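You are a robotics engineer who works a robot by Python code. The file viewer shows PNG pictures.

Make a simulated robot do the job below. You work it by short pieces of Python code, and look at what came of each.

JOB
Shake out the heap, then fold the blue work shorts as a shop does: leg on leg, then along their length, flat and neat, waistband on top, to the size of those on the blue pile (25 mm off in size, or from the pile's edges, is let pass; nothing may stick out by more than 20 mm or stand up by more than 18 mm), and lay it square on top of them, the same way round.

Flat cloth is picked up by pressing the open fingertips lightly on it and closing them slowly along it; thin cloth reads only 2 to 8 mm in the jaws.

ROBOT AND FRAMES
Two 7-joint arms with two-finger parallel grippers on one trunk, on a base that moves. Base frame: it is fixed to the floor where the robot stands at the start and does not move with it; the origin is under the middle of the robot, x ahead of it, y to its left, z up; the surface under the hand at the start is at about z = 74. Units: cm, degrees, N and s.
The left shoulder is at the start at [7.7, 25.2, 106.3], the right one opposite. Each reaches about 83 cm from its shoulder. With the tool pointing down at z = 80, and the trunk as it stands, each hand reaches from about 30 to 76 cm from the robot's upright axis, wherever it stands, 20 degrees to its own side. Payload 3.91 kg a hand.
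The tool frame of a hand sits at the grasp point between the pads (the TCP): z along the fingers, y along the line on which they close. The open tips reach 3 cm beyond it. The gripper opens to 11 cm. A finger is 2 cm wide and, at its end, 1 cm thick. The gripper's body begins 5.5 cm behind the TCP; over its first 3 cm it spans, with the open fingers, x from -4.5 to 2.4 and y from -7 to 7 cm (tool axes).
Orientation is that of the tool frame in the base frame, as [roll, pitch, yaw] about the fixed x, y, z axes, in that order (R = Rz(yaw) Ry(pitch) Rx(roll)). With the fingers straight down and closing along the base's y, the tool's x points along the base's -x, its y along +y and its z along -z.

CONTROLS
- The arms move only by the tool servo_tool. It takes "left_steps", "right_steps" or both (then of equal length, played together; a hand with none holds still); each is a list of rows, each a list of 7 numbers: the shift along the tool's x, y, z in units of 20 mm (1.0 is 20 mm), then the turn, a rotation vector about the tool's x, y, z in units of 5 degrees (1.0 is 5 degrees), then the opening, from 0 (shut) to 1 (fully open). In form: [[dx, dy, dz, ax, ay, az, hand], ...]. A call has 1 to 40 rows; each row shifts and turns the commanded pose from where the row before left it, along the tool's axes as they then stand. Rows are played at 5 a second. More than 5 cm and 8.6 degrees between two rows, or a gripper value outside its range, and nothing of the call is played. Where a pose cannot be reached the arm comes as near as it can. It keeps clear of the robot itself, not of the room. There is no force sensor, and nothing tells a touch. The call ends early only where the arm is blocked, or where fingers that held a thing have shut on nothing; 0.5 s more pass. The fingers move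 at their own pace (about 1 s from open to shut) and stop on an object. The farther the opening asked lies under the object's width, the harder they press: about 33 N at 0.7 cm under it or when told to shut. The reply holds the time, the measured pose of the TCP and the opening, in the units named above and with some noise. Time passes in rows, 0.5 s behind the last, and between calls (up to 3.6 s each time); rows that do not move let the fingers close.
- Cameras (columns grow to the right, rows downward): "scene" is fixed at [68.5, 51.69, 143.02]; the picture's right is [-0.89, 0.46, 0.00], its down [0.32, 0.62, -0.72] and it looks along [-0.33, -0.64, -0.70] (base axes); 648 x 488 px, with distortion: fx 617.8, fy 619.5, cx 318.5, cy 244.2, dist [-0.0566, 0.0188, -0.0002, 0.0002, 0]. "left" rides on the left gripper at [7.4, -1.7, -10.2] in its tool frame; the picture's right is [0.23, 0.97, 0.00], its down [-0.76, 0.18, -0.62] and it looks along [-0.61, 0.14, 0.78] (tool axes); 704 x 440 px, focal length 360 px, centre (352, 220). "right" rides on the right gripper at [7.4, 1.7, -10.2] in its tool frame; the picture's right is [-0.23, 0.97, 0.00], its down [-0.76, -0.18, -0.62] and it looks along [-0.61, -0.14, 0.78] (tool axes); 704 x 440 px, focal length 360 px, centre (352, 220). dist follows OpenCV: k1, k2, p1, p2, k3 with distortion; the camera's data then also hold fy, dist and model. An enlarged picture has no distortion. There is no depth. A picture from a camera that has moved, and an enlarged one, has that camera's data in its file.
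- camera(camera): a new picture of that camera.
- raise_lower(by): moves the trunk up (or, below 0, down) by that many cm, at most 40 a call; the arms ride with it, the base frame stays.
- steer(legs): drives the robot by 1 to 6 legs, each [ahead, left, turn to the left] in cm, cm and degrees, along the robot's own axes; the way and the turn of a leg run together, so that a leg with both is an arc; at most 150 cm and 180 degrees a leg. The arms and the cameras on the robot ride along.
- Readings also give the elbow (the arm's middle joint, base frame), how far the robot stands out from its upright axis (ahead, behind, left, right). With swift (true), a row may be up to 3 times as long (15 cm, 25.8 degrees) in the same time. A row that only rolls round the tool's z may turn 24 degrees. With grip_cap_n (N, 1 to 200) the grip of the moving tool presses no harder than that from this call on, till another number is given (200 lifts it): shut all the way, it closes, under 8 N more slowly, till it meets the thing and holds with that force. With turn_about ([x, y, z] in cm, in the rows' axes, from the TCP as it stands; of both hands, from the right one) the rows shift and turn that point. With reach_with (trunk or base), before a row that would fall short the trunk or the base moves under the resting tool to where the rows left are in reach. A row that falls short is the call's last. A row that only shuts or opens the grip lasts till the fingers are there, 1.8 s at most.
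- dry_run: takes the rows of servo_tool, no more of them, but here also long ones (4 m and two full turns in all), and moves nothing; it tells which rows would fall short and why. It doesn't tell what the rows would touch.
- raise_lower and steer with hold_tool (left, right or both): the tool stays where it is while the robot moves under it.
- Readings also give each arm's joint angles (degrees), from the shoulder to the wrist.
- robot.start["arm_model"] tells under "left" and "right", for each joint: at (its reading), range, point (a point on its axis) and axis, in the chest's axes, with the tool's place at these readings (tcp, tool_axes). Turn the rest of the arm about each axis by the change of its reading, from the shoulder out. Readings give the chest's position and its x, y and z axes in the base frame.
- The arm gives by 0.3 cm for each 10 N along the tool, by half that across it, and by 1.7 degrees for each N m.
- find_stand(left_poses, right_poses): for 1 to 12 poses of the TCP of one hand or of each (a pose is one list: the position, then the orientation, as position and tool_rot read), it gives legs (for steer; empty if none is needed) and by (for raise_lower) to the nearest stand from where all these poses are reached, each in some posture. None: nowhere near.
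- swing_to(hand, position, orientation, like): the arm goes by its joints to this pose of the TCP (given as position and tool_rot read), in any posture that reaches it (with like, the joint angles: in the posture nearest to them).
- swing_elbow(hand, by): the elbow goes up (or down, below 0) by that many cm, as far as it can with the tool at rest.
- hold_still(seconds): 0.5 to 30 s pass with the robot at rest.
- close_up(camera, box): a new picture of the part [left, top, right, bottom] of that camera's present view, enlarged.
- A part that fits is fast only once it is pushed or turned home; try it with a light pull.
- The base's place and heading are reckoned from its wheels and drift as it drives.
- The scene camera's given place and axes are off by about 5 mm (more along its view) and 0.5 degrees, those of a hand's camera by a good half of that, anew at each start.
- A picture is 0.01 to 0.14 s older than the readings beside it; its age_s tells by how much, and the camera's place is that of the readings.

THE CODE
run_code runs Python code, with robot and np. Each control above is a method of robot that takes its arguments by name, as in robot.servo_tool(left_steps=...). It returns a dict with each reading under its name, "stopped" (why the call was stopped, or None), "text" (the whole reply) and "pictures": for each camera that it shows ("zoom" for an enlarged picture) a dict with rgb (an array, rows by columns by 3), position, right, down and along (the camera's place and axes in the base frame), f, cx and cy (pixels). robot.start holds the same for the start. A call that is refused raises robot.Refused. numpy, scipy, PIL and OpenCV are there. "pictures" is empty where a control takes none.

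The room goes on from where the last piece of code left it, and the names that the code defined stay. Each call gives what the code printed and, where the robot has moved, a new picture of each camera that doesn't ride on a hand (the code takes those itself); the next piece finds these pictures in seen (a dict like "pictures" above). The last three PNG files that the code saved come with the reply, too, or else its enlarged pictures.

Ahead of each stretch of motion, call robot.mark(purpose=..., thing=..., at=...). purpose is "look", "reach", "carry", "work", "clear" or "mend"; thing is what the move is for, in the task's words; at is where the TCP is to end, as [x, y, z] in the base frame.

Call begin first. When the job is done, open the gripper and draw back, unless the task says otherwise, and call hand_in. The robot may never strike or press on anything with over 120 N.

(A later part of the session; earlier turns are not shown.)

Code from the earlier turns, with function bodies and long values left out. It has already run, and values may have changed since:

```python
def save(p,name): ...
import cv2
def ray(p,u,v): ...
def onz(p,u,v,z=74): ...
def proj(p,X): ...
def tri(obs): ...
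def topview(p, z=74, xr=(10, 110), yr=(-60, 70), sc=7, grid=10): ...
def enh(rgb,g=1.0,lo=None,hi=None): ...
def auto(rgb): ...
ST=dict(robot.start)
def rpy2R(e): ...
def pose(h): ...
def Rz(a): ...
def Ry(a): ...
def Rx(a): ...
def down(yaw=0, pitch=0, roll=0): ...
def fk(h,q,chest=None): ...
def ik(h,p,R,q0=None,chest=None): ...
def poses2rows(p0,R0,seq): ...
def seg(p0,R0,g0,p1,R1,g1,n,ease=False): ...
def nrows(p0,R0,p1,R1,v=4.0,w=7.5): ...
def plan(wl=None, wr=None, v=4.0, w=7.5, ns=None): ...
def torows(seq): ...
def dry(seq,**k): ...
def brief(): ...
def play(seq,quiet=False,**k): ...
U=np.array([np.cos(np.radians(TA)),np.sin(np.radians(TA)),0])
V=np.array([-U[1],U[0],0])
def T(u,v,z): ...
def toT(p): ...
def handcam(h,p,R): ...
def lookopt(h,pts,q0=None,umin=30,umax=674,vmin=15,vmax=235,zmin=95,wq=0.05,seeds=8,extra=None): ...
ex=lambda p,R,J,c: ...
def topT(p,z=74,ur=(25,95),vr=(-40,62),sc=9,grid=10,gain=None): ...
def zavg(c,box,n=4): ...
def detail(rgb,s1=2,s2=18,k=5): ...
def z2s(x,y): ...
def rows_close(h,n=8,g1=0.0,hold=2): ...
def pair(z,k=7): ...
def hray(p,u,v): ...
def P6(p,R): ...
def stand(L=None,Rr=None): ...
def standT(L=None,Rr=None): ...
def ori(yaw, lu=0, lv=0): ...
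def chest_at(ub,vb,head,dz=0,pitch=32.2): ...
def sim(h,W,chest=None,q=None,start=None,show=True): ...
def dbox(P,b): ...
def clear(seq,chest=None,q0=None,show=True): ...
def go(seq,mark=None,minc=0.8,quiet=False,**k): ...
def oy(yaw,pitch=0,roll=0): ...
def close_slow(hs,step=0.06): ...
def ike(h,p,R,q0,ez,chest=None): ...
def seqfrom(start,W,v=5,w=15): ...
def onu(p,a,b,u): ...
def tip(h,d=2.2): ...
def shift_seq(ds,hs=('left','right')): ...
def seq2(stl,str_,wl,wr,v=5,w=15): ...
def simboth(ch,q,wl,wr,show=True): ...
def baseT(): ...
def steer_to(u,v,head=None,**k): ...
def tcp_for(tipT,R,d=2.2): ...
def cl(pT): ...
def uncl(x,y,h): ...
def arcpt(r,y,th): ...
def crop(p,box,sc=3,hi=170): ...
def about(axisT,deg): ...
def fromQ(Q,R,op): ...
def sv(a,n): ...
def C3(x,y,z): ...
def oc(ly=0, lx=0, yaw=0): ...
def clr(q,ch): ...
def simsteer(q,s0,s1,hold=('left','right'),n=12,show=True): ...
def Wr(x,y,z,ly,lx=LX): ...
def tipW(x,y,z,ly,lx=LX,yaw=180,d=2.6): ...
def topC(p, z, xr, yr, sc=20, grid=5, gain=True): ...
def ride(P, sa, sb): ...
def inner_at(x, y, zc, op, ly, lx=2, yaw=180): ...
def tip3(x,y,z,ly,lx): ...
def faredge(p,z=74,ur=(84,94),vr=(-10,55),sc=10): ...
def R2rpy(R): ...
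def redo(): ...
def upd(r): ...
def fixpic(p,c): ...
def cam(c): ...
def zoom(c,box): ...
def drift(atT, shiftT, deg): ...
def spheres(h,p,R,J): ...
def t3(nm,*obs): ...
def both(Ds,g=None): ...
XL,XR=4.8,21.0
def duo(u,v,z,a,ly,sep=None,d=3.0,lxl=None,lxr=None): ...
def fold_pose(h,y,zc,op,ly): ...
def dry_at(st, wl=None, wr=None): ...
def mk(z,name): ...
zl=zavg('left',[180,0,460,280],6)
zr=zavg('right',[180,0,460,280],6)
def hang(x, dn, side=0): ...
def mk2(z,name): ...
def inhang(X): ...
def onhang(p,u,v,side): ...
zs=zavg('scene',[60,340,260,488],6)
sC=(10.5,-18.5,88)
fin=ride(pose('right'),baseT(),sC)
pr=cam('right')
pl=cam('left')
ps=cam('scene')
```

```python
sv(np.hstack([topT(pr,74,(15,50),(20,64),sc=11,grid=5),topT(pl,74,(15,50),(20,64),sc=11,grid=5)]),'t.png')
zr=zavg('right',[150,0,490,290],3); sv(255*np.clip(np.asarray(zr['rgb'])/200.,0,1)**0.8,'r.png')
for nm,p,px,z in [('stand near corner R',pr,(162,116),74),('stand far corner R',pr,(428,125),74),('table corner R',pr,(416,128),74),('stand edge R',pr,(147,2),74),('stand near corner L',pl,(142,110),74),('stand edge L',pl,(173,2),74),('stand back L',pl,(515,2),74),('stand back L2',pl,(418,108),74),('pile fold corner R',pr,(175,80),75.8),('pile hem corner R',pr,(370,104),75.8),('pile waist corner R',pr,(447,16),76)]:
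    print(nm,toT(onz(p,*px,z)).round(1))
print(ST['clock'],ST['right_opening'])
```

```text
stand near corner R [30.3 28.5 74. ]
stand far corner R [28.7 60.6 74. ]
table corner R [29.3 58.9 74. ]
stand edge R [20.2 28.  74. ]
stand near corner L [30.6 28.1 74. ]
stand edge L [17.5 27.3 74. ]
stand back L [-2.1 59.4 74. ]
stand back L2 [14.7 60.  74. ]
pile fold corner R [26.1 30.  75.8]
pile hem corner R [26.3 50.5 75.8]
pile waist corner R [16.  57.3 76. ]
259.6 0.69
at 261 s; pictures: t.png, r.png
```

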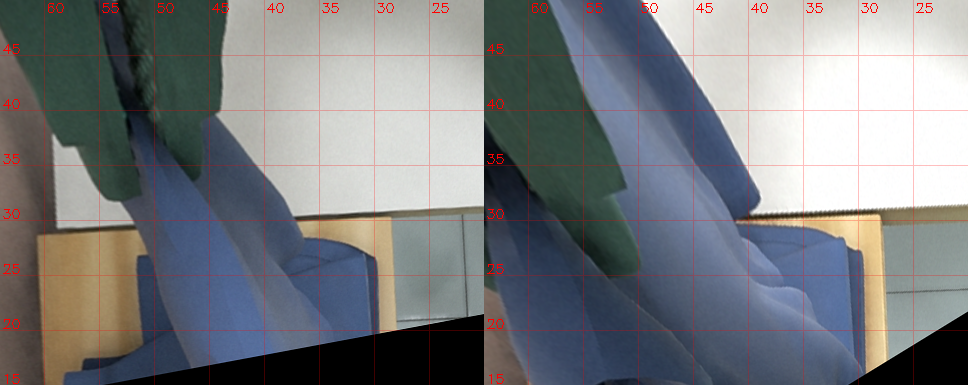

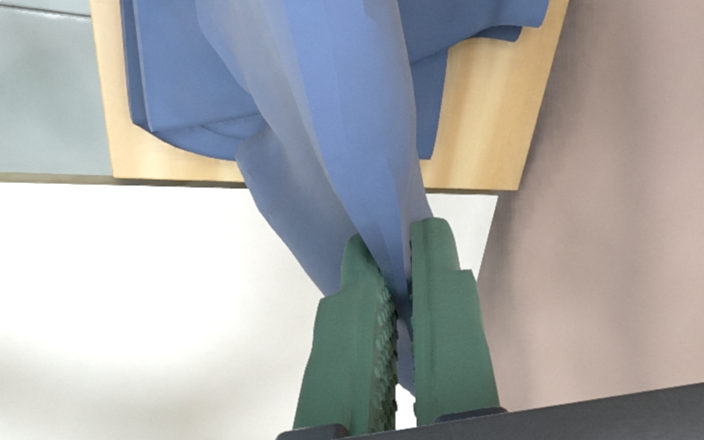

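```python
drift((33.3,27),(-2.85,1.3),3.1); print(baseT())
UC=14.2; AC=0.5
D=[duo(15.5,46,102,10,26),duo(UC,55.6,100.5,AC,32)]
wl,wr=both(D); s=plan(wl=wl,wr=wr,v=2.4,w=5,ns=[0,6])
ok=go(s,('carry','folded blue work shorts',wr[-1][0]),minc=1.5)
pr=cam('right'); sv(255*np.clip(np.asarray(pr['rgb'])/200.,0,1)**0.8,'r.png')
pl=cam('left'); sv(255*np.clip(np.asarray(pl['rgb'])/200.,0,1)**0.8,'l.png')
sv(np.hstack([topT(pr,76.2,(-5,40),(20,64),sc=11,grid=5),topT(pl,76.2,(-5,40),(20,64),sc=11,grid=5)]),'t.png')
```

```text
(np.float64(10.990541586795114), np.float64(-18.599303632903226), 87.94999999999999)
rows 12 {'l:lwall': (3.4, 11), 'r:lwall': (3.5, 11), 'arms': (3.9, 0)} {'l': [132.0, 18.0, -83.0, 64.0, 80.0, -70.0, -44.0], 'r': [137.0, 11.0, -94.0, 56.0, -101.0, 76.0, -44.0]}
left [-5.33, 53.94, 102.93] [147.1, 12.6, -175.85] open 0.92 q [131.2, 17.4, -82.9, 63.6, 79.6, -70.3, -43.6] elbow [-24.04, 17.82, 111.69]
right [11.0, 57.36, 103.03] [148.2, 1.7, -168.85] open 0.69 q [136.5, 10.6, -92.4, 56.2, -101.9, 76.3, -44.8] elbow [35.81, 27.8, 114.29]
t 263.8 chest [13.43, -10.28, 107.3] base [14.45, -16.08, 99.35] stopped None
at 264 s; pictures: scene, r.png, l.png, t.png
```

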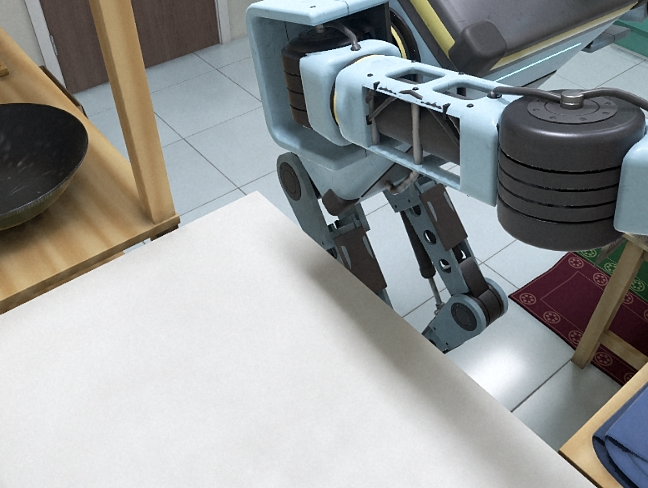

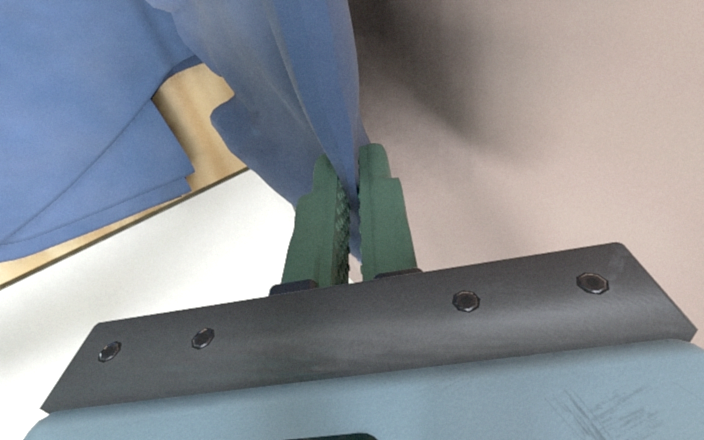

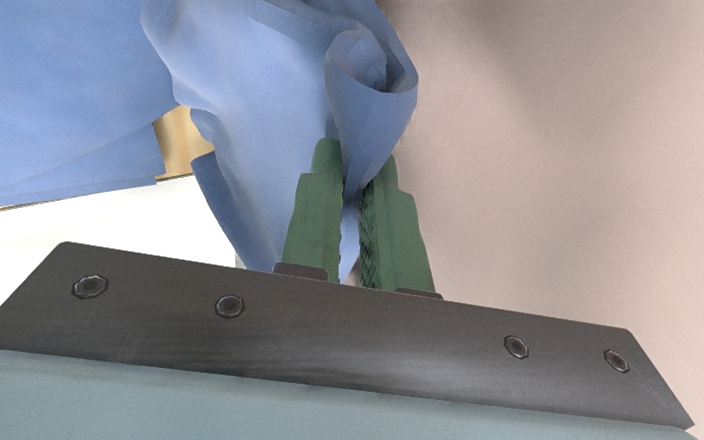

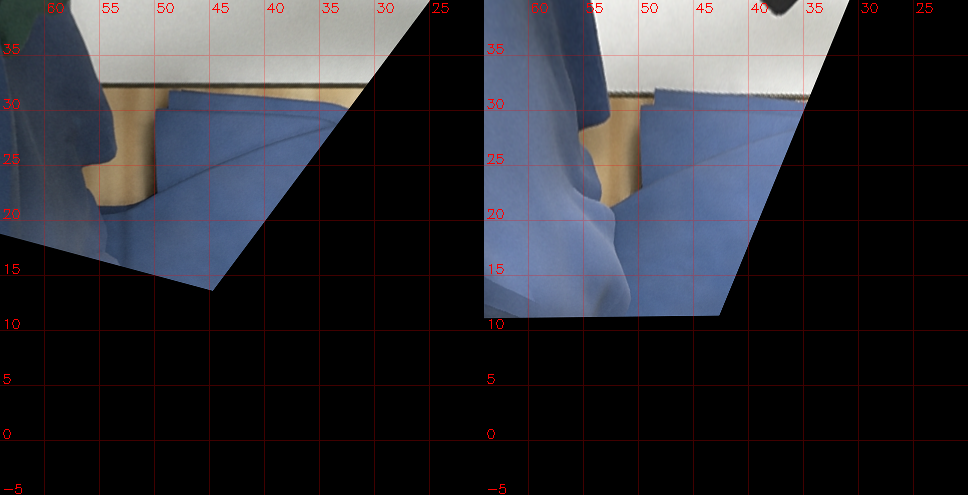

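```python
for a,b in [((191,163),(212,115)),((215,151),(235,97))]:
    X,e=tri([(pl,*a),(pr,*b)]); print(toT(X).round(1),np.round(e,2))
D0=duo(UC,57.0,98.3,AC,41,lxl=17,lxr=12)
D0['right']=(D0['right'][0]+[0,0,0.8],D0['right'][1]); D0['left']=(D0['left'][0]-[0,0,0.3],D0['left'][1])
wl,wr=both([D0]); s=plan(wl=wl,wr=wr,v=2.4,w=4)
ok=go(s,('carry','folded blue work shorts',wr[-1][0]),minc=1.0)
pr=cam('right'); sv(255*np.clip(np.asarray(pr['rgb'])/200.,0,1)**0.8,'r.png')
pl=cam('left'); sv(255*np.clip(np.asarray(pl['rgb'])/200.,0,1)**0.8,'l.png')
sv(np.hstack([topT(pr,76.2,(-5,40),(20,64),sc=11,grid=5),topT(pl,76.2,(-5,40),(20,64),sc=11,grid=5)]),'t.png')
```

```text
[24.2 52.6 81.4] [0.66 0.66]
[23.7 55.1 80.8] [0.6 0.6]
rows 4 {'l:lwall': (3.5, 0), 'r:lwall': (3.6, 0), 'arms': (2.2, 3)} {'l': [127.0, 22.0, -85.0, 71.0, 70.0, -60.0, -39.0], 'r': [137.0, 8.0, -99.0, 59.0, -114.0, 75.0, -32.0]}
left [-5.7, 54.97, 100.18] [137.5, 12.9, -179.85] open 0.92 q [127.1, 21.7, -84.4, 71.5, 70.3, -59.6, -39.7] elbow [-26.38, 17.18, 109.21]
right [10.31, 58.32, 101.4] [138.2, 9.0, -176.15] open 0.66 q [136.7, 7.6, -99.5, 59.4, -113.8, 74.8, -31.9] elbow [34.2, 27.72, 114.11]
t 269.3 chest [13.41, -10.3, 107.31] base [14.45, -16.08, 99.35] stopped None
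at 270 s; pictures: scene, r.png, l.png, t.png
```

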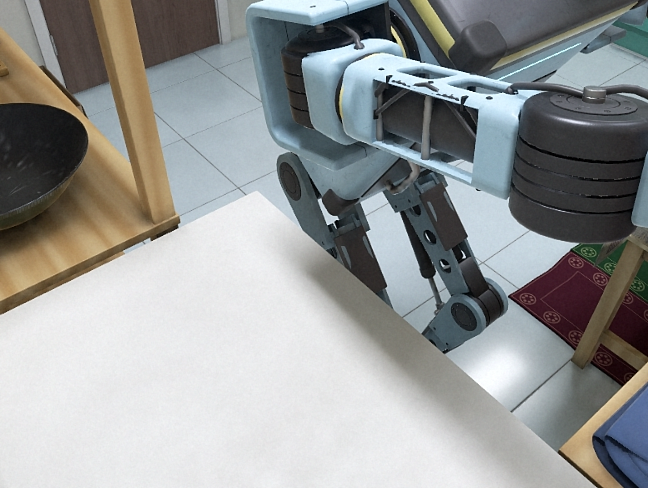

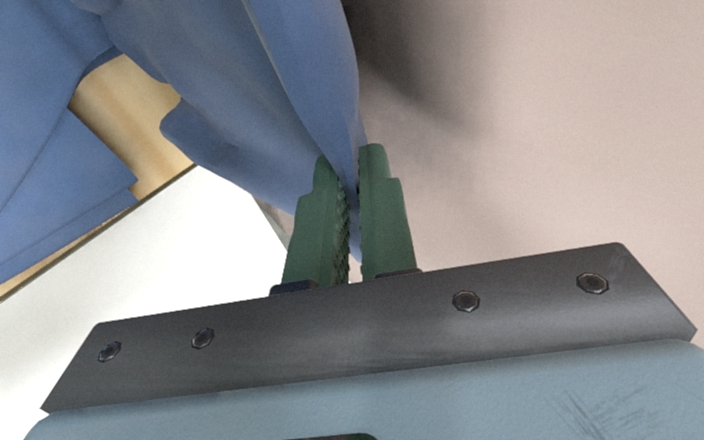

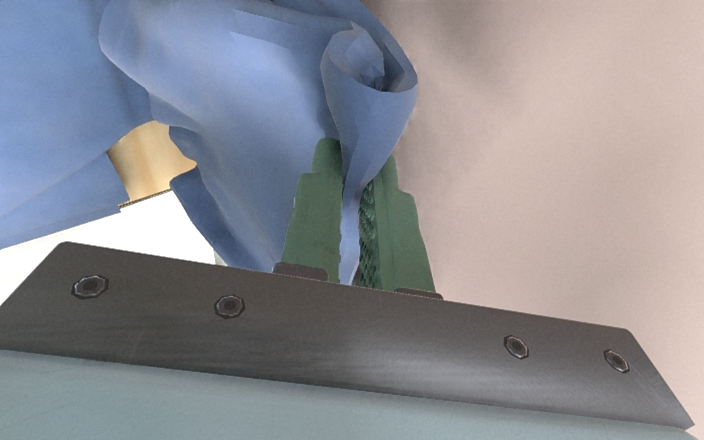

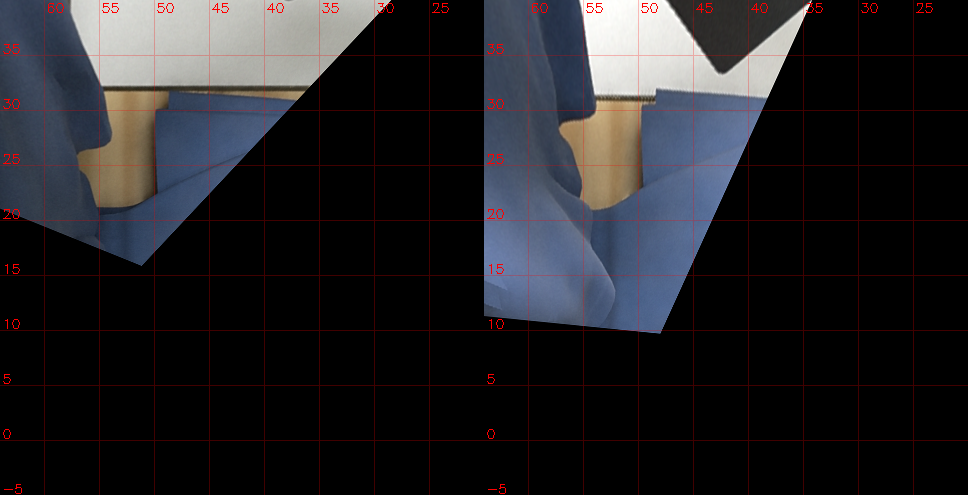

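```python
zl=zavg('left',[70,0,350,175],6); sv(255*np.clip((np.asarray(zl['rgb'])-40)/150.,0,1),'l.png')
zr=zavg('right',[40,0,320,175],6); sv(255*np.clip((np.asarray(zr['rgb'])-30)/140.,0,1),'r.png')
```

```text
at 270 s; pictures: l.png, r.png
```

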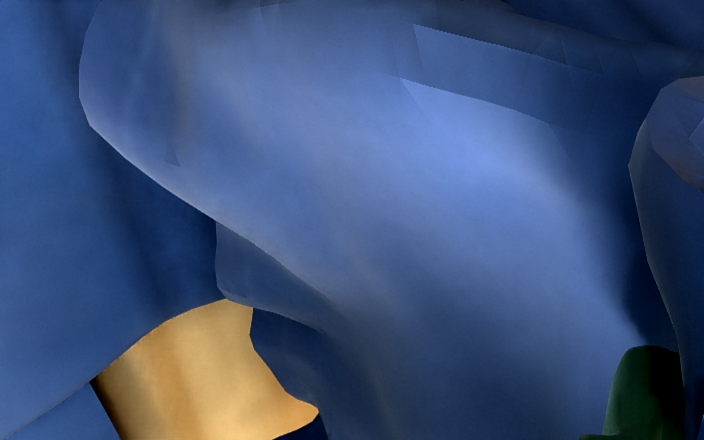

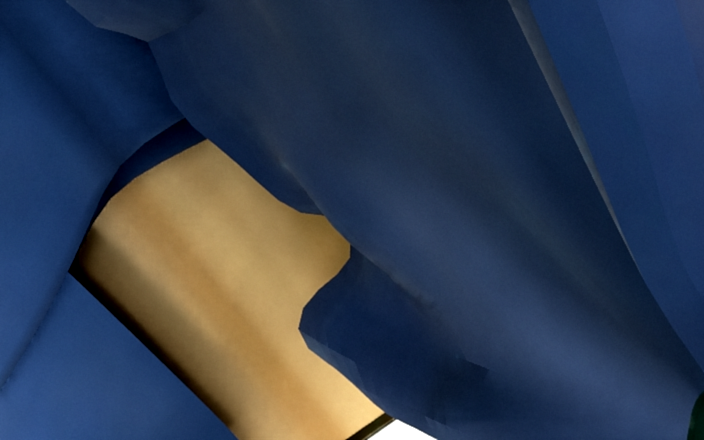

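```python
def duo2(u,v,z,ly,lxl,lxr,dz=0):
    D=duo(u,v,z,AC,ly,lxl=lxl,lxr=lxr)
    D['right']=(D['right'][0]+[0,0,dz*0.7],D['right'][1]); D['left']=(D['left'][0]-[0,0,dz*0.3],D['left'][1]); return D
D=[duo2(UC,55.7,95.8,38,17,12,0.8),duo2(UC,51,92.5,34,17,12,0.3),duo2(UC,42,86.3,34,16,10),duo2(UC,37,82.3,38,15,7)]
wl,wr=both(D); s=plan(wl=wl,wr=wr,v=1.9,w=4)
ok=go(s,('carry','folded blue work shorts',wr[-1][0]),minc=1.0)
pr=cam('right'); sv(255*np.clip(np.asarray(pr['rgb'])/200.,0,1)**0.8,'r.png')
pl=cam('left'); sv(255*np.clip(np.asarray(pl['rgb'])/200.,0,1)**0.8,'l.png')
sv(np.hstack([topT(pr,77,(-5,40),(20,64),sc=11,grid=5),topT(pl,77,(-5,40),(20,64),sc=11,grid=5)]),'t.png')
```

```text
rows 16 {'l:lwall': (4.0, 0), 'r:lwall': (4.0, 0), 'arms': (1.8, 5)} {'l': [114.0, 35.0, -94.0, 119.0, 42.0, -70.0, 0.0], 'r': [127.0, 25.0, -108.0, 114.0, -131.0, 82.0, 7.0]}
left [-1.78, 35.45, 84.67] [141.3, 11.6, -177.55] open 0.92 q [115.3, 35.4, -95.1, 119.3, 42.5, -69.2, 0.6] elbow [-33.02, 12.78, 102.4]
right [14.59, 38.84, 84.62] [141.6, 5.3, -172.65] open 0.66 q [128.5, 24.9, -109.0, 114.5, -130.5, 81.2, 8.2] elbow [44.18, 28.29, 108.59]
t 273.9 chest [13.42, -10.29, 107.27] base [14.44, -16.08, 99.45] stopped None
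at 274 s; pictures: scene, r.png, l.png, t.png
```

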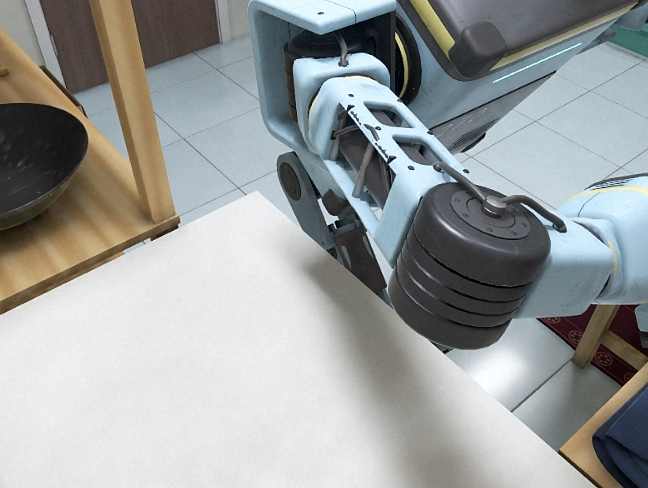

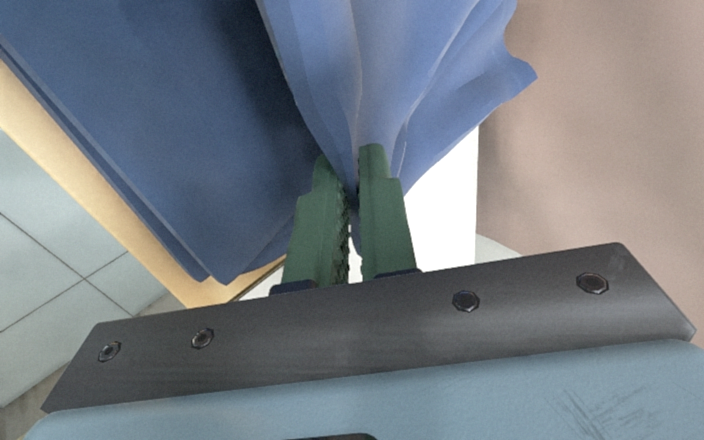

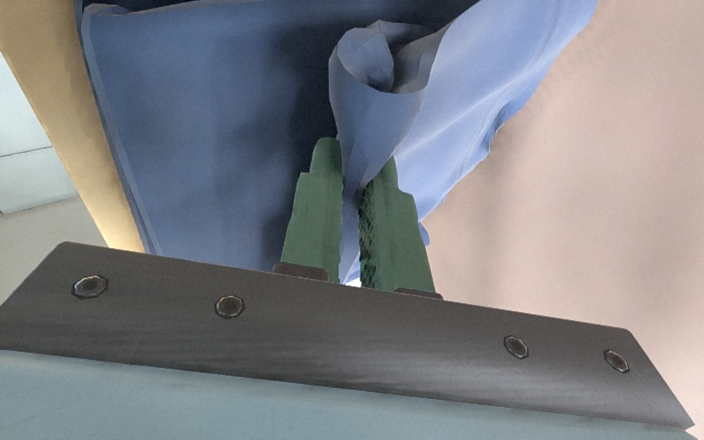

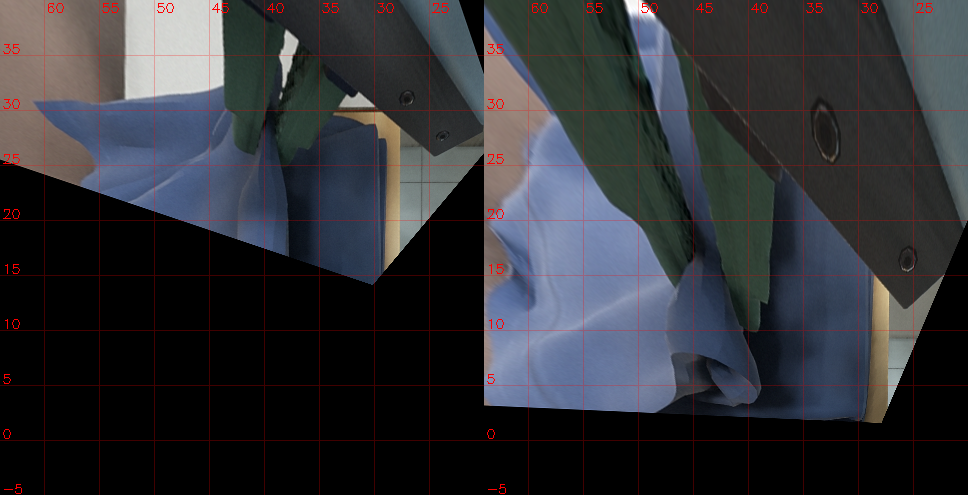

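```python
zl=zavg('left',[40,0,440,250],4); sv(255*np.clip((np.asarray(zl['rgb'])-10)/190.,0,1)**0.8,'l.png')
for z in (75.8,76.4):
    print(z,'L',[toT(onz(pl,*px,z)).round(1)[:2] for px in [(84,10),(88,70),(110,150),(146,250),(130,8),(200,2)]])
    print(z,'R',[toT(onz(pr,*px,z)).round(1)[:2] for px in [(224,286),(205,272),(130,180),(15,50),(287,255)]])
print('stand L',[toT(onz(pl,*px,74)).round(1)[:2] for px in [(2,55),(108,243)]],'R',[toT(onz(pr,*px,74)).round(1)[:2] for px in [(2,130),(186,308)]])
X,e=tri([(pl,428,243),(pr,536,74)]); print('hem corner',toT(X).round(1),e)
ps=cam('scene'); zs=zavg('scene',[540,370,648,488]); sv(auto(np.asarray(zs['rgb'])),'zs.png')
print(toT(tip('left',3)),toT(tip('right',3)))
```

```text
75.8 L [array([ 2.6, 29.8]), array([ 4.6, 29.3]), array([ 8.4, 28.9]), array([16.7, 28.7]), array([ 2.6, 31.1]), array([ 2.5, 33.5])]
75.8 R [array([29.9, 29.7]), array([28.1, 29.4]), array([21.2, 29.6]), array([15.5, 29.5]), array([31., 34.])]
76.4 L [array([ 2.3, 29.7]), array([ 4.2, 29.2]), array([ 7.8, 28.9]), array([15.8, 28.7]), array([ 2.3, 31. ]), array([ 2.2, 33.3])]
76.4 R [array([29.3, 29.8]), array([27.6, 29.5]), array([21. , 29.6]), array([15.4, 29.5]), array([30.4, 33.9])]
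stand L [array([ 4.8, 27. ]), array([17.2, 26.9])] R [array([17.8, 27.1]), array([31.1, 27. ])]
hem corner [26.5 54.  80.8] [0.17111432188090703, 0.17111432188088327]
[ 6.02 36.88 82.38] [22.33 37.03 82.28]
at 274 s; pictures: l.png, zs.png
```

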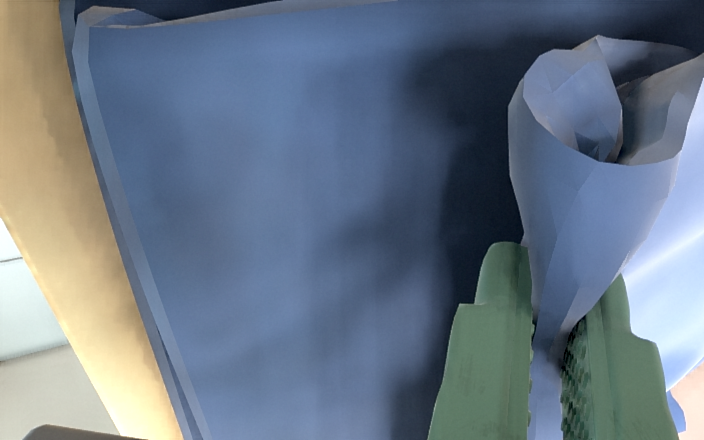

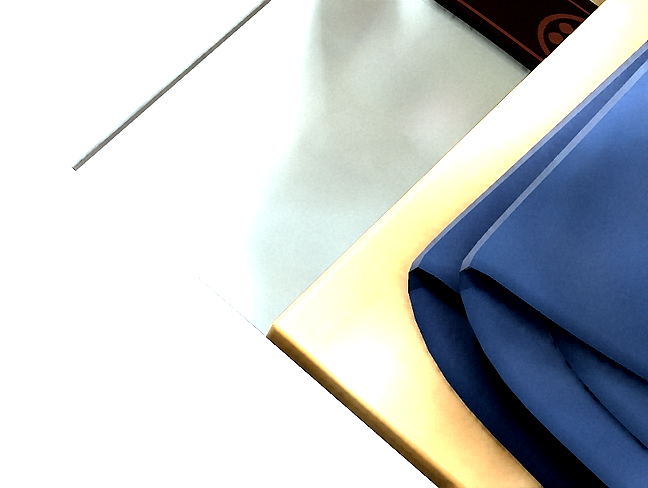

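```python
UC=14.9
D=[duo2(UC-0.2,34.8,80.2,42,15,4),duo2(UC,33.0,78.5,46,15,2)]
wl,wr=both(D); s=plan(wl=wl,wr=wr,v=1.3,w=4)
ok=go(s,('carry','folded blue work shorts',wr[-1][0]),minc=1.0)
pr=cam('right'); sv(255*np.clip(np.asarray(pr['rgb'])/200.,0,1)**0.8,'r.png')
pl=cam('left'); sv(255*np.clip(np.asarray(pl['rgb'])/200.,0,1)**0.8,'l.png')
sv(np.hstack([topT(pr,78,(-5,40),(20,64),sc=11,grid=5),topT(pl,78,(-5,40),(20,64),sc=11,grid=5)]),'t.png')
```

```text
rows 6 {'l:stand': (4.6, 5), 'r:stand': (5.1, 5), 'arms': (3.0, 0)} {'l': [108.0, 34.0, -100.0, 127.0, 21.0, -76.0, 11.0], 'r': [123.0, 29.0, -115.0, 126.0, -150.0, 83.0, 19.0]}
left [-0.18, 31.51, 80.58] [133.0, 10.6, -178.65] open 0.92 q [107.3, 34.0, -100.0, 126.5, 20.7, -75.7, 10.9] elbow [-32.27, 12.31, 98.09]
right [16.32, 34.8, 80.65] [134.1, 1.7, -169.45] open 0.69 q [122.6, 28.7, -114.8, 125.6, -150.2, 83.0, 18.8] elbow [46.43, 27.79, 105.1]
t 275.9 chest [13.41, -10.3, 107.27] base [14.44, -16.08, 99.45] stopped None
at 276 s; pictures: scene, r.png, l.png, t.png
```

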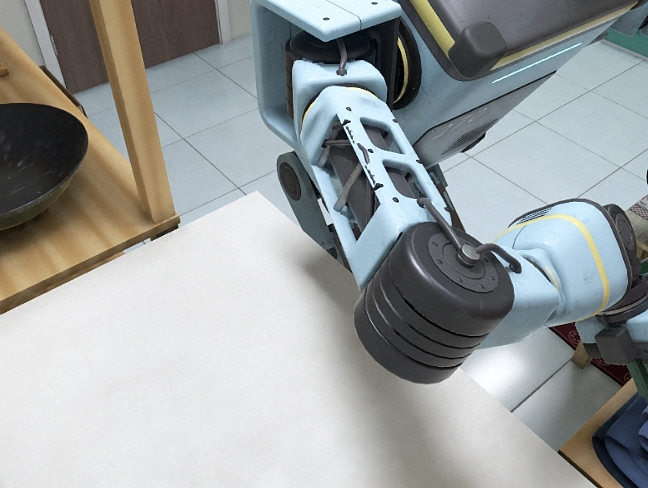

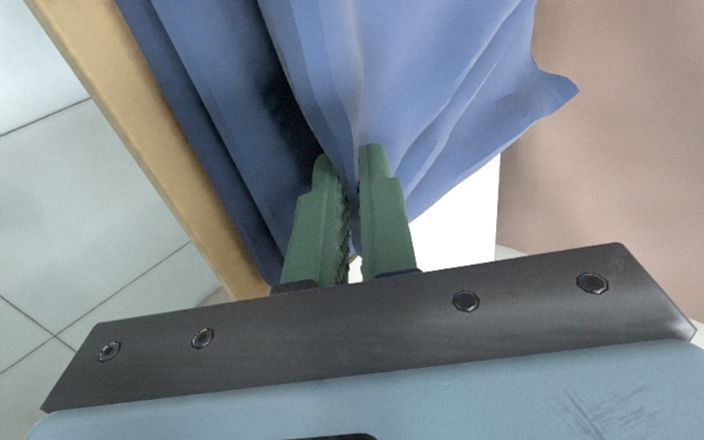

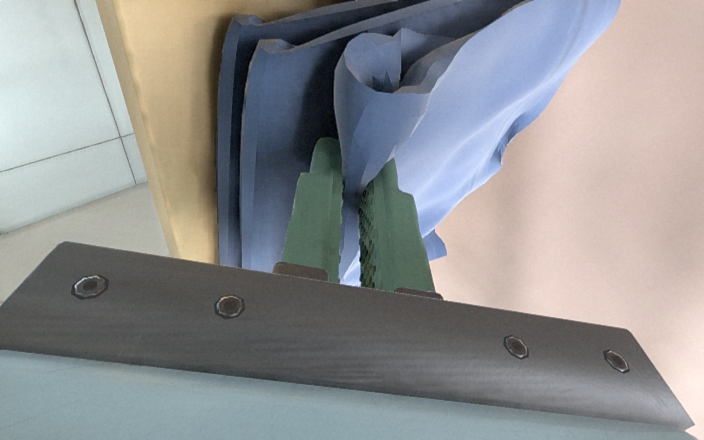

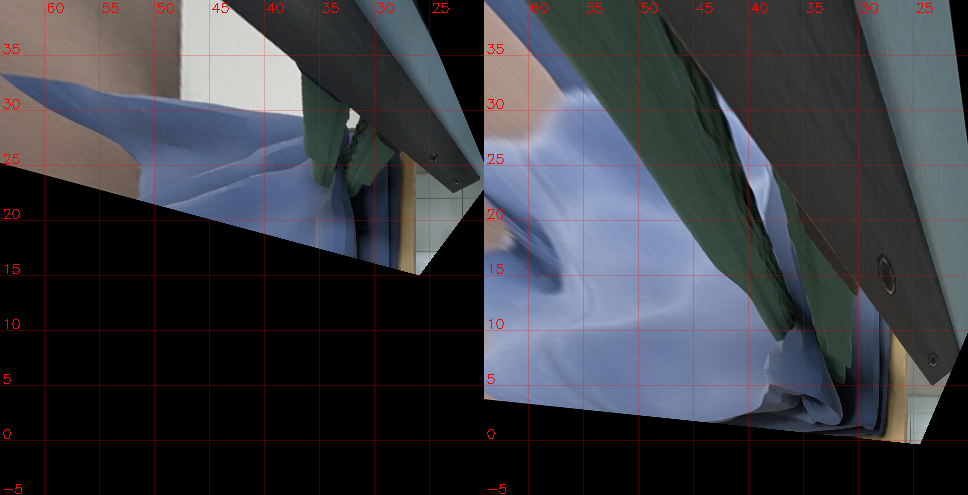

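```python
X,e=tri([(pl,445,256),(pr,579,91)]); print('hem corner',toT(X).round(1),e)
X,e=tri([(zl,78,15),(pl,258,42)]); print('pile top corner',toT(X).round(1),e)
def onv(p,u,v,vv):
    o,d=ray(p,u,v); return o+d*(vv-o@V)/(d@V)
print('cam',toT(pl['position']),toT(pr['position']))
for px in [(619,5),(580,50),(540,90),(502,160),(470,190),(432,228)]:
    print(px,[toT(onv(pl,*px,vv)).round(1).tolist() for vv in (53,55,57)])
zl2=zavg('left',[380,0,680,280],4); sv(255*np.clip((np.asarray(zl2['rgb'])-40)/180.,0,1),'l.png')
zr2=zavg('right',[360,0,620,230],4); sv(255*np.clip((np.asarray(zr2['rgb'])-40)/180.,0,1),'r.png')
zs=zavg('scene',[540,370,648,488]); sv(auto(np.asarray(zs['rgb'])),'zs.png')
```

```text
hem corner [27.1 50.6 81.9] [0.1873989595974357, 0.18739895959745226]
pile top corner [ 2.2 29.8 76.4] [0.05416623337091516, 0.054166233370910505]
cam [-3.65 23.85 84.88] [15.24 24.86 88.82]
(619, 5) [[2.1, 53.0, 79.8], [2.5, 55.0, 79.5], [2.9, 57.0, 79.1]]
(580, 50) [[5.1, 53.0, 79.6], [5.7, 55.0, 79.2], [6.3, 57.0, 78.9]]
(540, 90) [[8.6, 53.0, 79.1], [9.4, 55.0, 78.7], [10.2, 57.0, 78.3]]
(502, 160) [[15.1, 53.0, 80.1], [16.4, 55.0, 79.7], [17.7, 57.0, 79.4]]
(470, 190) [[19.9, 53.0, 79.4], [21.5, 55.0, 79.1], [23.1, 57.0, 78.7]]
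(432, 228) [[27.7, 53.0, 78.6], [29.9, 55.0, 78.2], [32.0, 57.0, 77.7]]
at 276 s; pictures: l.png, r.png, zs.png
```

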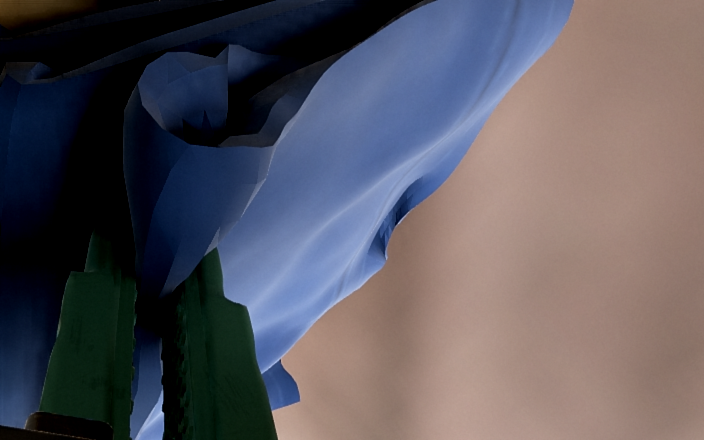

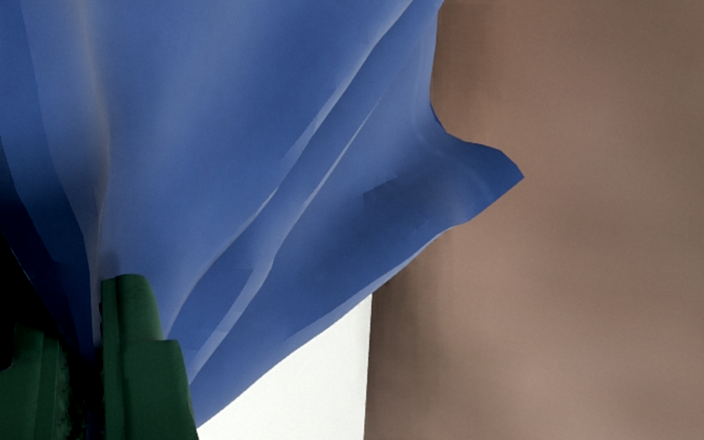

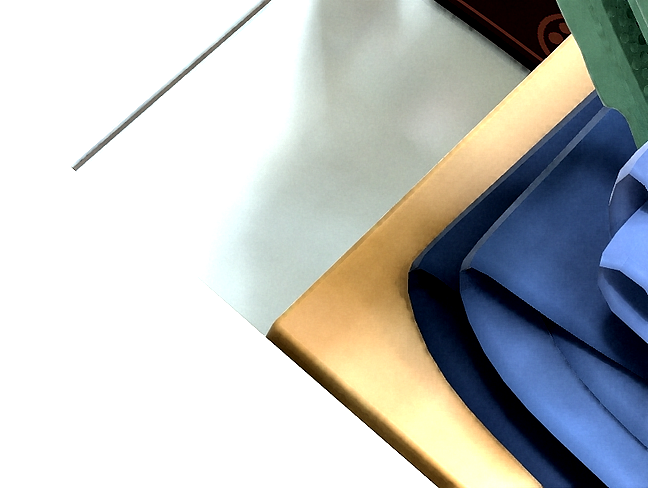

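```python
FING=False
Dn=duo2(UC,33.0,78.5,46,15,2); av=T(0,np.cos(np.radians(46)),np.sin(np.radians(46)))
def sh(h,d,g): return (Dn[h][0]+d,Dn[h][1],g)
W={h:[sh(h,av*1.75,0.4),sh(h,av*1.75+T(0,-3,0.2),0.42),sh(h,av*1.75+T(0,-6,1.5),0.45)] for h in Dn}
s=plan(wl=W['left'],wr=W['right'],v=1.6,ns=[4,3,2])
ok=go(s,('clear','folded blue work shorts',W['right'][-1][0]),minc=1.0)
pr=cam('right'); sv(255*np.clip(np.asarray(pr['rgb'])/200.,0,1)**0.8,'r.png')
pl=cam('left'); sv(255*np.clip(np.asarray(pl['rgb'])/200.,0,1)**0.8,'l.png'); pl_low,pr_low=pl,pr
zs=zavg('scene',[540,370,648,488]); sv(auto(np.asarray(zs['rgb'])),'zs.png')
```

```text
rows 10 {'l:stand': (4.6, 0), 'r:stand': (5.1, 0), 'arms': (4.0, 0)} {'l': [108.0, 33.0, -99.0, 136.0, 22.0, -85.0, 14.0], 'r': [124.0, 29.0, -113.0, 136.0, -148.0, 91.0, 23.0]}
left [0.8, 26.68, 83.26] [133.2, 10.1, -179.05] open 5.02 q [108.0, 33.5, -99.2, 136.4, 21.8, -85.4, 13.6] elbow [-32.05, 12.59, 98.7]
right [17.33, 30.21, 83.34] [134.0, 1.5, -169.65] open 4.95 q [124.3, 29.0, -113.6, 135.6, -148.1, 91.2, 23.1] elbow [46.54, 27.8, 106.2]
t 278.6 chest [13.42, -10.32, 107.39] base [14.44, -16.08, 99.45] stopped None
at 279 s; pictures: scene, r.png, l.png, zs.png
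```

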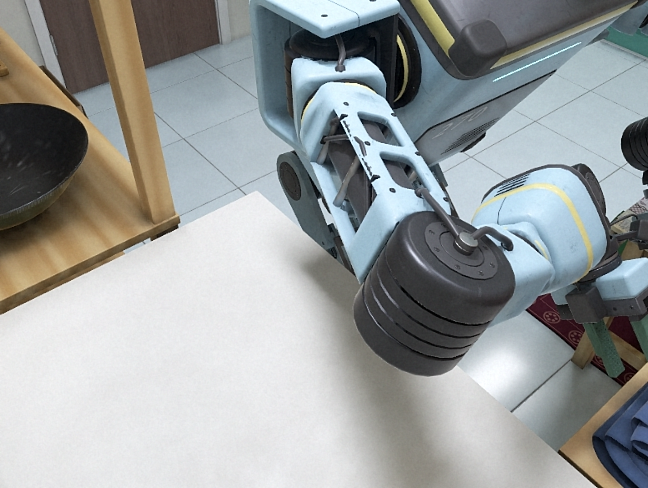

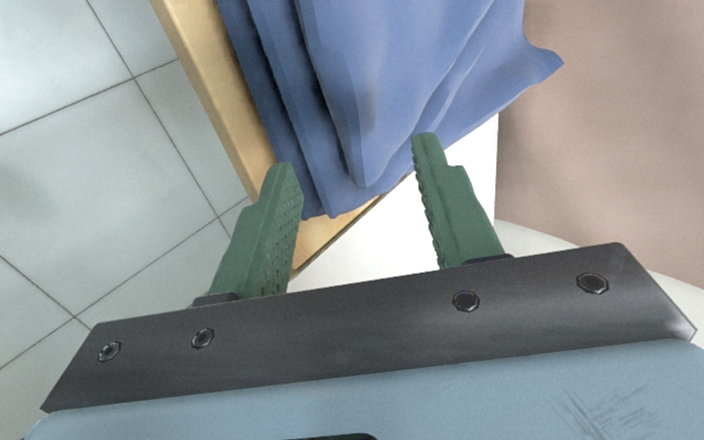

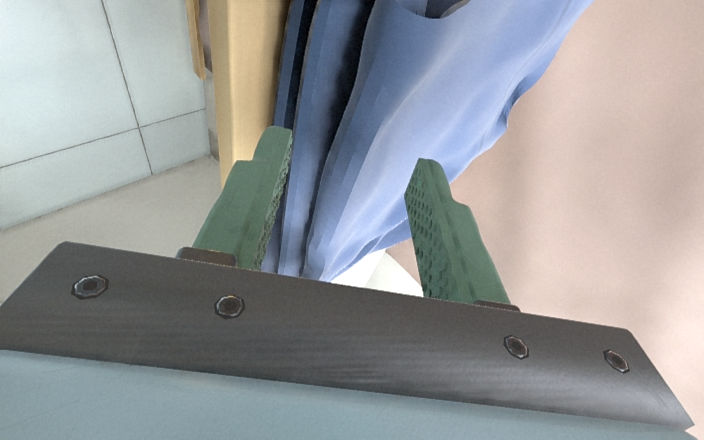

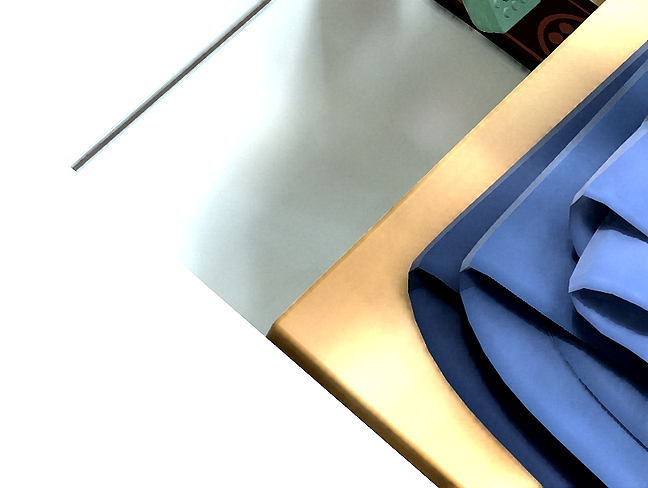

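```python
FING=True
vl=(T(7,42,103),ori(0,-12,10)); vr=(T(28,39,94),ori(90,0,4))
s=plan(wl=[(T(6.5,30,92),ori(0,4,30),0.7),(*vl,1.0)],wr=[(T(25,29,89),ori(30,2,28),0.5),(*vr,0.6)],v=3.5,w=8)
ok=go(s,('reach','standing hem corner of the blue work shorts',vr[0]),minc=1.0)
pr=cam('right'); sv(255*np.clip(np.asarray(pr['rgb'])/200.,0,1)**0.8,'r.png')
pl=cam('left'); sv(255*np.clip(np.asarray(pl['rgb'])/200.,0,1)**0.8,'l.png')
sv(np.hstack([topT(pr,78,(-3,38),(24,62),sc=15,grid=5),topT(pl,78,(-3,38),(24,62),sc=15,grid=5)]),'t.png')
```

```text
rows 13 {'l:stand': (3.5, 0), 'r:stand': (3.0, 0), 'arms': (3.6, 4)} {'l': [134.0, 7.0, -81.0, 66.0, 81.0, -109.0, -33.0], 'r': [138.0, 29.0, -103.0, 86.0, -79.0, 84.0, -126.0]}
left [-1.42, 42.48, 103.04] [169.7, -12.0, -168.65] open 10.99 q [138.8, 7.9, -89.5, 67.0, 89.0, -104.1, -32.0] elbow [-18.57, 18.51, 115.89]
right [19.73, 43.75, 93.9] [179.6, 4.0, -78.65] open 6.67 q [140.7, 28.7, -106.3, 86.7, -76.3, 81.3, -126.7] elbow [46.44, 26.58, 115.2]
t 282.0 chest [13.42, -10.31, 107.37] base [14.44, -16.08, 99.45] stopped None
at 282 s; pictures: scene, r.png, l.png, t.png
```

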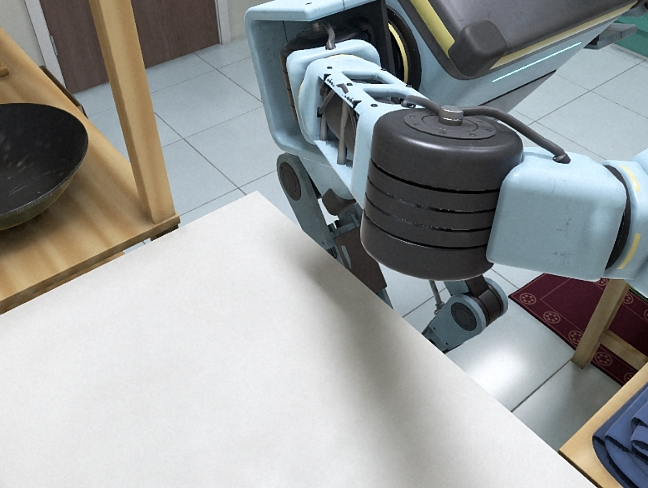

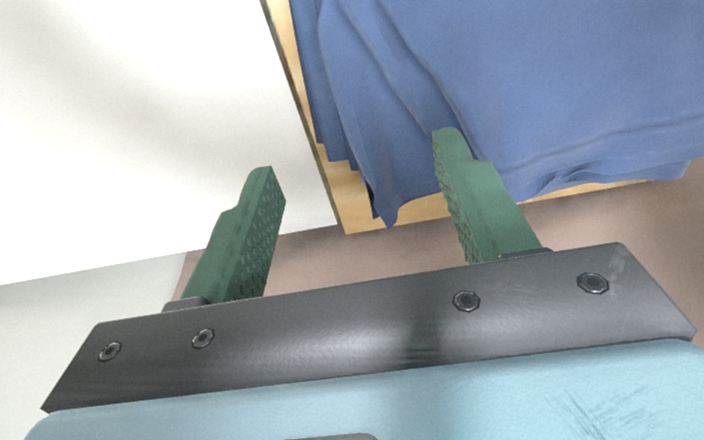

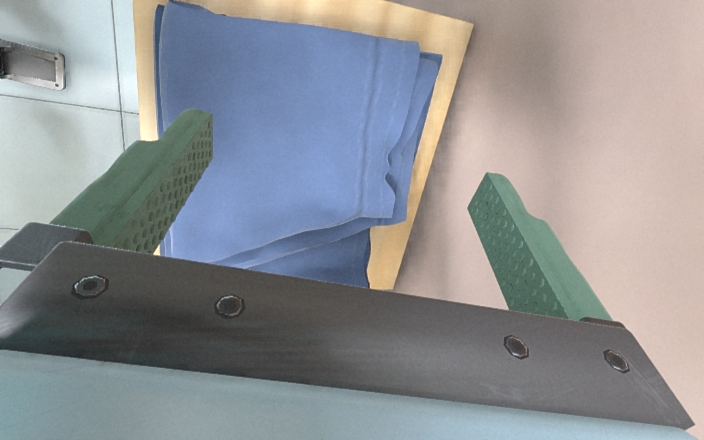

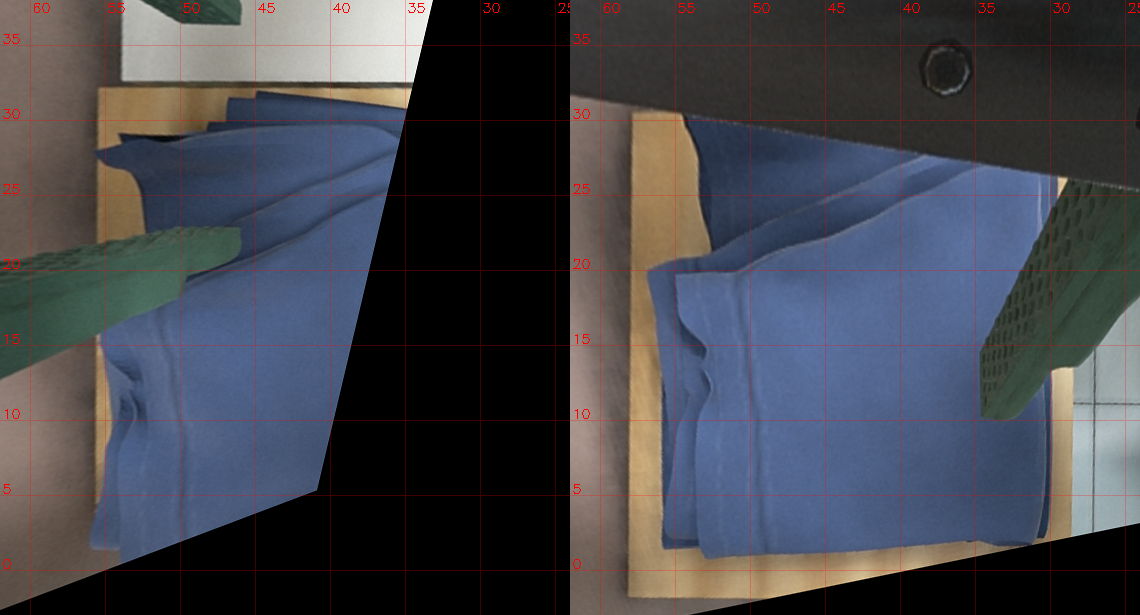

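```python
zr1=zavg('right',[290,60,530,240],6); sv(255*np.clip((np.asarray(zr1['rgb'])-20)/170.,0,1)**0.9,'r.png')
zl1=zavg('left',[130,0,480,300],6); sv(255*np.clip((np.asarray(zl1['rgb'])-20)/190.,0,1),'l.png')
zr2=zavg('right',[480,70,704,220],6); sv(255*np.clip((np.asarray(zr2['rgb'])-40)/170.,0,1),'r2.png')
print(toT(pl['position']),toT(pr['position']))
```

```text
[  1.82  38.39 114.12] [ 26.39  30.88 103.66]
at 282 s; pictures: r.png, l.png, r2.png
```

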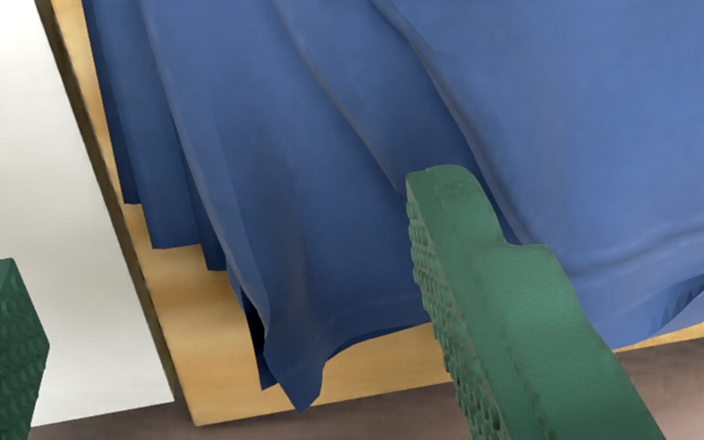

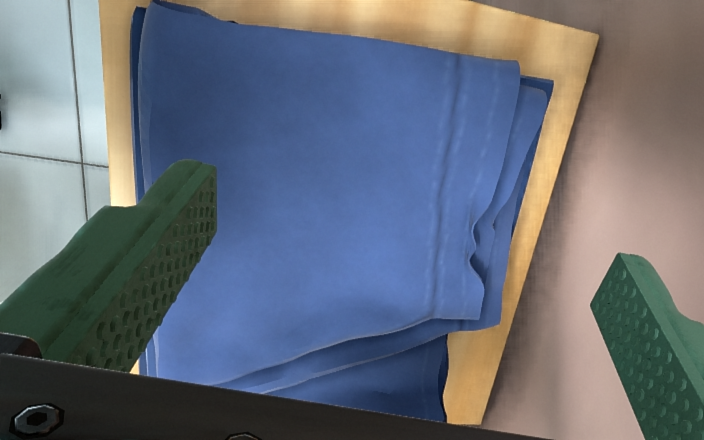

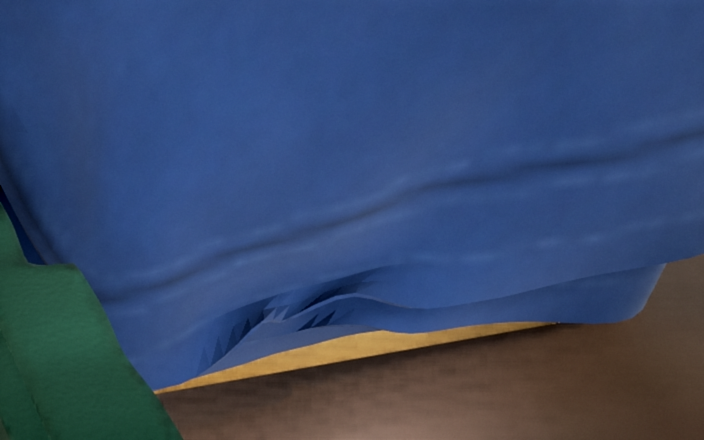

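```python
def tT(nm,*obs):
    X,e=tri(obs); print(nm,toT(X).round(1),np.round(e,2)); return toT(X)
tT('hem tip',(zr1,301,412),(pr_low,563,62))
tT('hem tip2',(zr1,322,395),(pr_low,556,51))
tT('hem bend',(zr1,328,360),(pr_low,532,46))
tT('seam kink',(zr1,270,330),(pr_low,533,86))
tT('outer fold end',(zs,590,197),(pr_low,365,187))
tT('inner loop corner',(zl1,545,93),(zr2,640,315))
tT('crinkle',(zl1,478,228),(zr2,345,297))
def avgcam(c,n=24):
    ps_=[cam(c) for i in range(n)]; p=dict(ps_[0]); p['rgb']=np.mean([np.asarray(k['rgb']).astype(float) for k in ps_],0); return p
ZL=zavg('left',[130,0,480,300],16); ZR=zavg('right',[290,0,704,240],16)
def warp(p,z,ur,vr,sc):
    us=np.arange(ur[1],ur[0],-1/sc); vs=np.arange(vr[1],vr[0],-1/sc); Vv,Uu=np.meshgrid(vs,us)
    W=Uu.reshape(-1,1)*U+Vv.reshape(-1,1)*V+np.array([0,0,z]); uv=proj(p,W)
    g=np.log(np.asarray(p['rgb'],np.float32).mean(2)+5)
    return cv2.remap(g,uv[:,0].reshape(Uu.shape).astype(np.float32),uv[:,1].reshape(Uu.shape).astype(np.float32),cv2.INTER_LINEAR,borderValue=0)
def sweep(pa,pb,ur,vr,zs_,sc=8,win=9,hp=6):
    S=[]
    for z in zs_:
        a=warp(pa,z,ur,vr,sc); b=warp(pb,z,ur,vr,sc)
        f=lambda x:cv2.GaussianBlur(x,(0,0),1.0)-cv2.GaussianBlur(x,(0,0),hp)
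        a=f(a); b=f(b); a=np.clip(a,-0.02,0.02); b=np.clip(b,-0.02,0.02); m=lambda x:cv2.GaussianBlur(x,(0,0),win)
        S.append(m(a*b)/np.sqrt(m(a*a)*m(b*b)+1e-12))
    S=np.array(S); return np.array(zs_)[S.argmax(0)],S.max(0)
Z,Q=sweep(ZL,ZR,(0,32),(28,58),np.arange(76,83,0.1))
np.set_printoptions(linewidth=200)
print('v:',np.arange(56,36,-2))
for u in range(30,1,-2):
    print(u,[(round(float(Z[(32-u)*8,(58-v)*8]),1) if Q[(32-u)*8,(58-v)*8]>0.55 else 0) for v in range(56,36,-2)])
```

```text
hem tip [27.8 52.5 81.2] [0.25 0.25]
hem tip2 [27.  52.5 80.5] [0.24 0.24]
hem bend [26.6 52.6 78.6] [0.3 0.3]
seam kink [28.4 49.2 80.4] [0.36 0.36]
outer fold end [26.2 31.1 79.4] [0.7 0.7]
inner loop corner [ 2.3 55.1 79. ] [0.02 0.02]
crinkle [11.5 52.  79.7] [0.34 0.34]
v: [56 54 52 50 48 46 44 42 40 38]
30 [0, 0, 0, 0, 0, 0, 0, 82.0, 0, 0]
28 [0, 0, 0, 0, 0, 0, 81.2, 76.0, 76.0, 81.8]
26 [0, 0, 0, 0, 0, 0, 0, 79.8, 0, 0]
24 [76.2, 76.7, 0, 0, 0, 0, 79.9, 80.1, 80.3, 79.8]
22 [76.1, 0, 77.0, 0, 0, 0, 0, 80.4, 80.4, 0]
20 [0, 0, 0, 0, 0, 0, 80.7, 80.6, 0, 0]
18 [0, 0, 0, 0, 0, 76.0, 0, 79.1, 0, 0]
16 [0, 0, 0, 79.3, 0, 79.9, 78.9, 78.8, 0, 0]
14 [0, 0, 0, 78.9, 0, 79.4, 79.0, 0, 0, 0]
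12 [0, 0, 0, 78.8, 78.9, 0, 78.9, 0, 0, 0]
10 [0, 0, 0, 78.7, 78.7, 0, 0, 0, 0, 0]
8 [79.0, 79.1, 79.1, 78.6, 78.6, 0, 0, 0, 0, 0]
6 [0, 79.0, 79.1, 78.8, 78.9, 0, 0, 0, 0, 0]
4 [0, 0, 79.1, 0, 0, 76.5, 0, 0, 0, 0]
2 [0, 0, 0, 0, 0, 0, 0, 76.2, 0, 0]
at 282 s; pictures: 975_zoom.png, 976_zoom.png, 977_zoom.png
```

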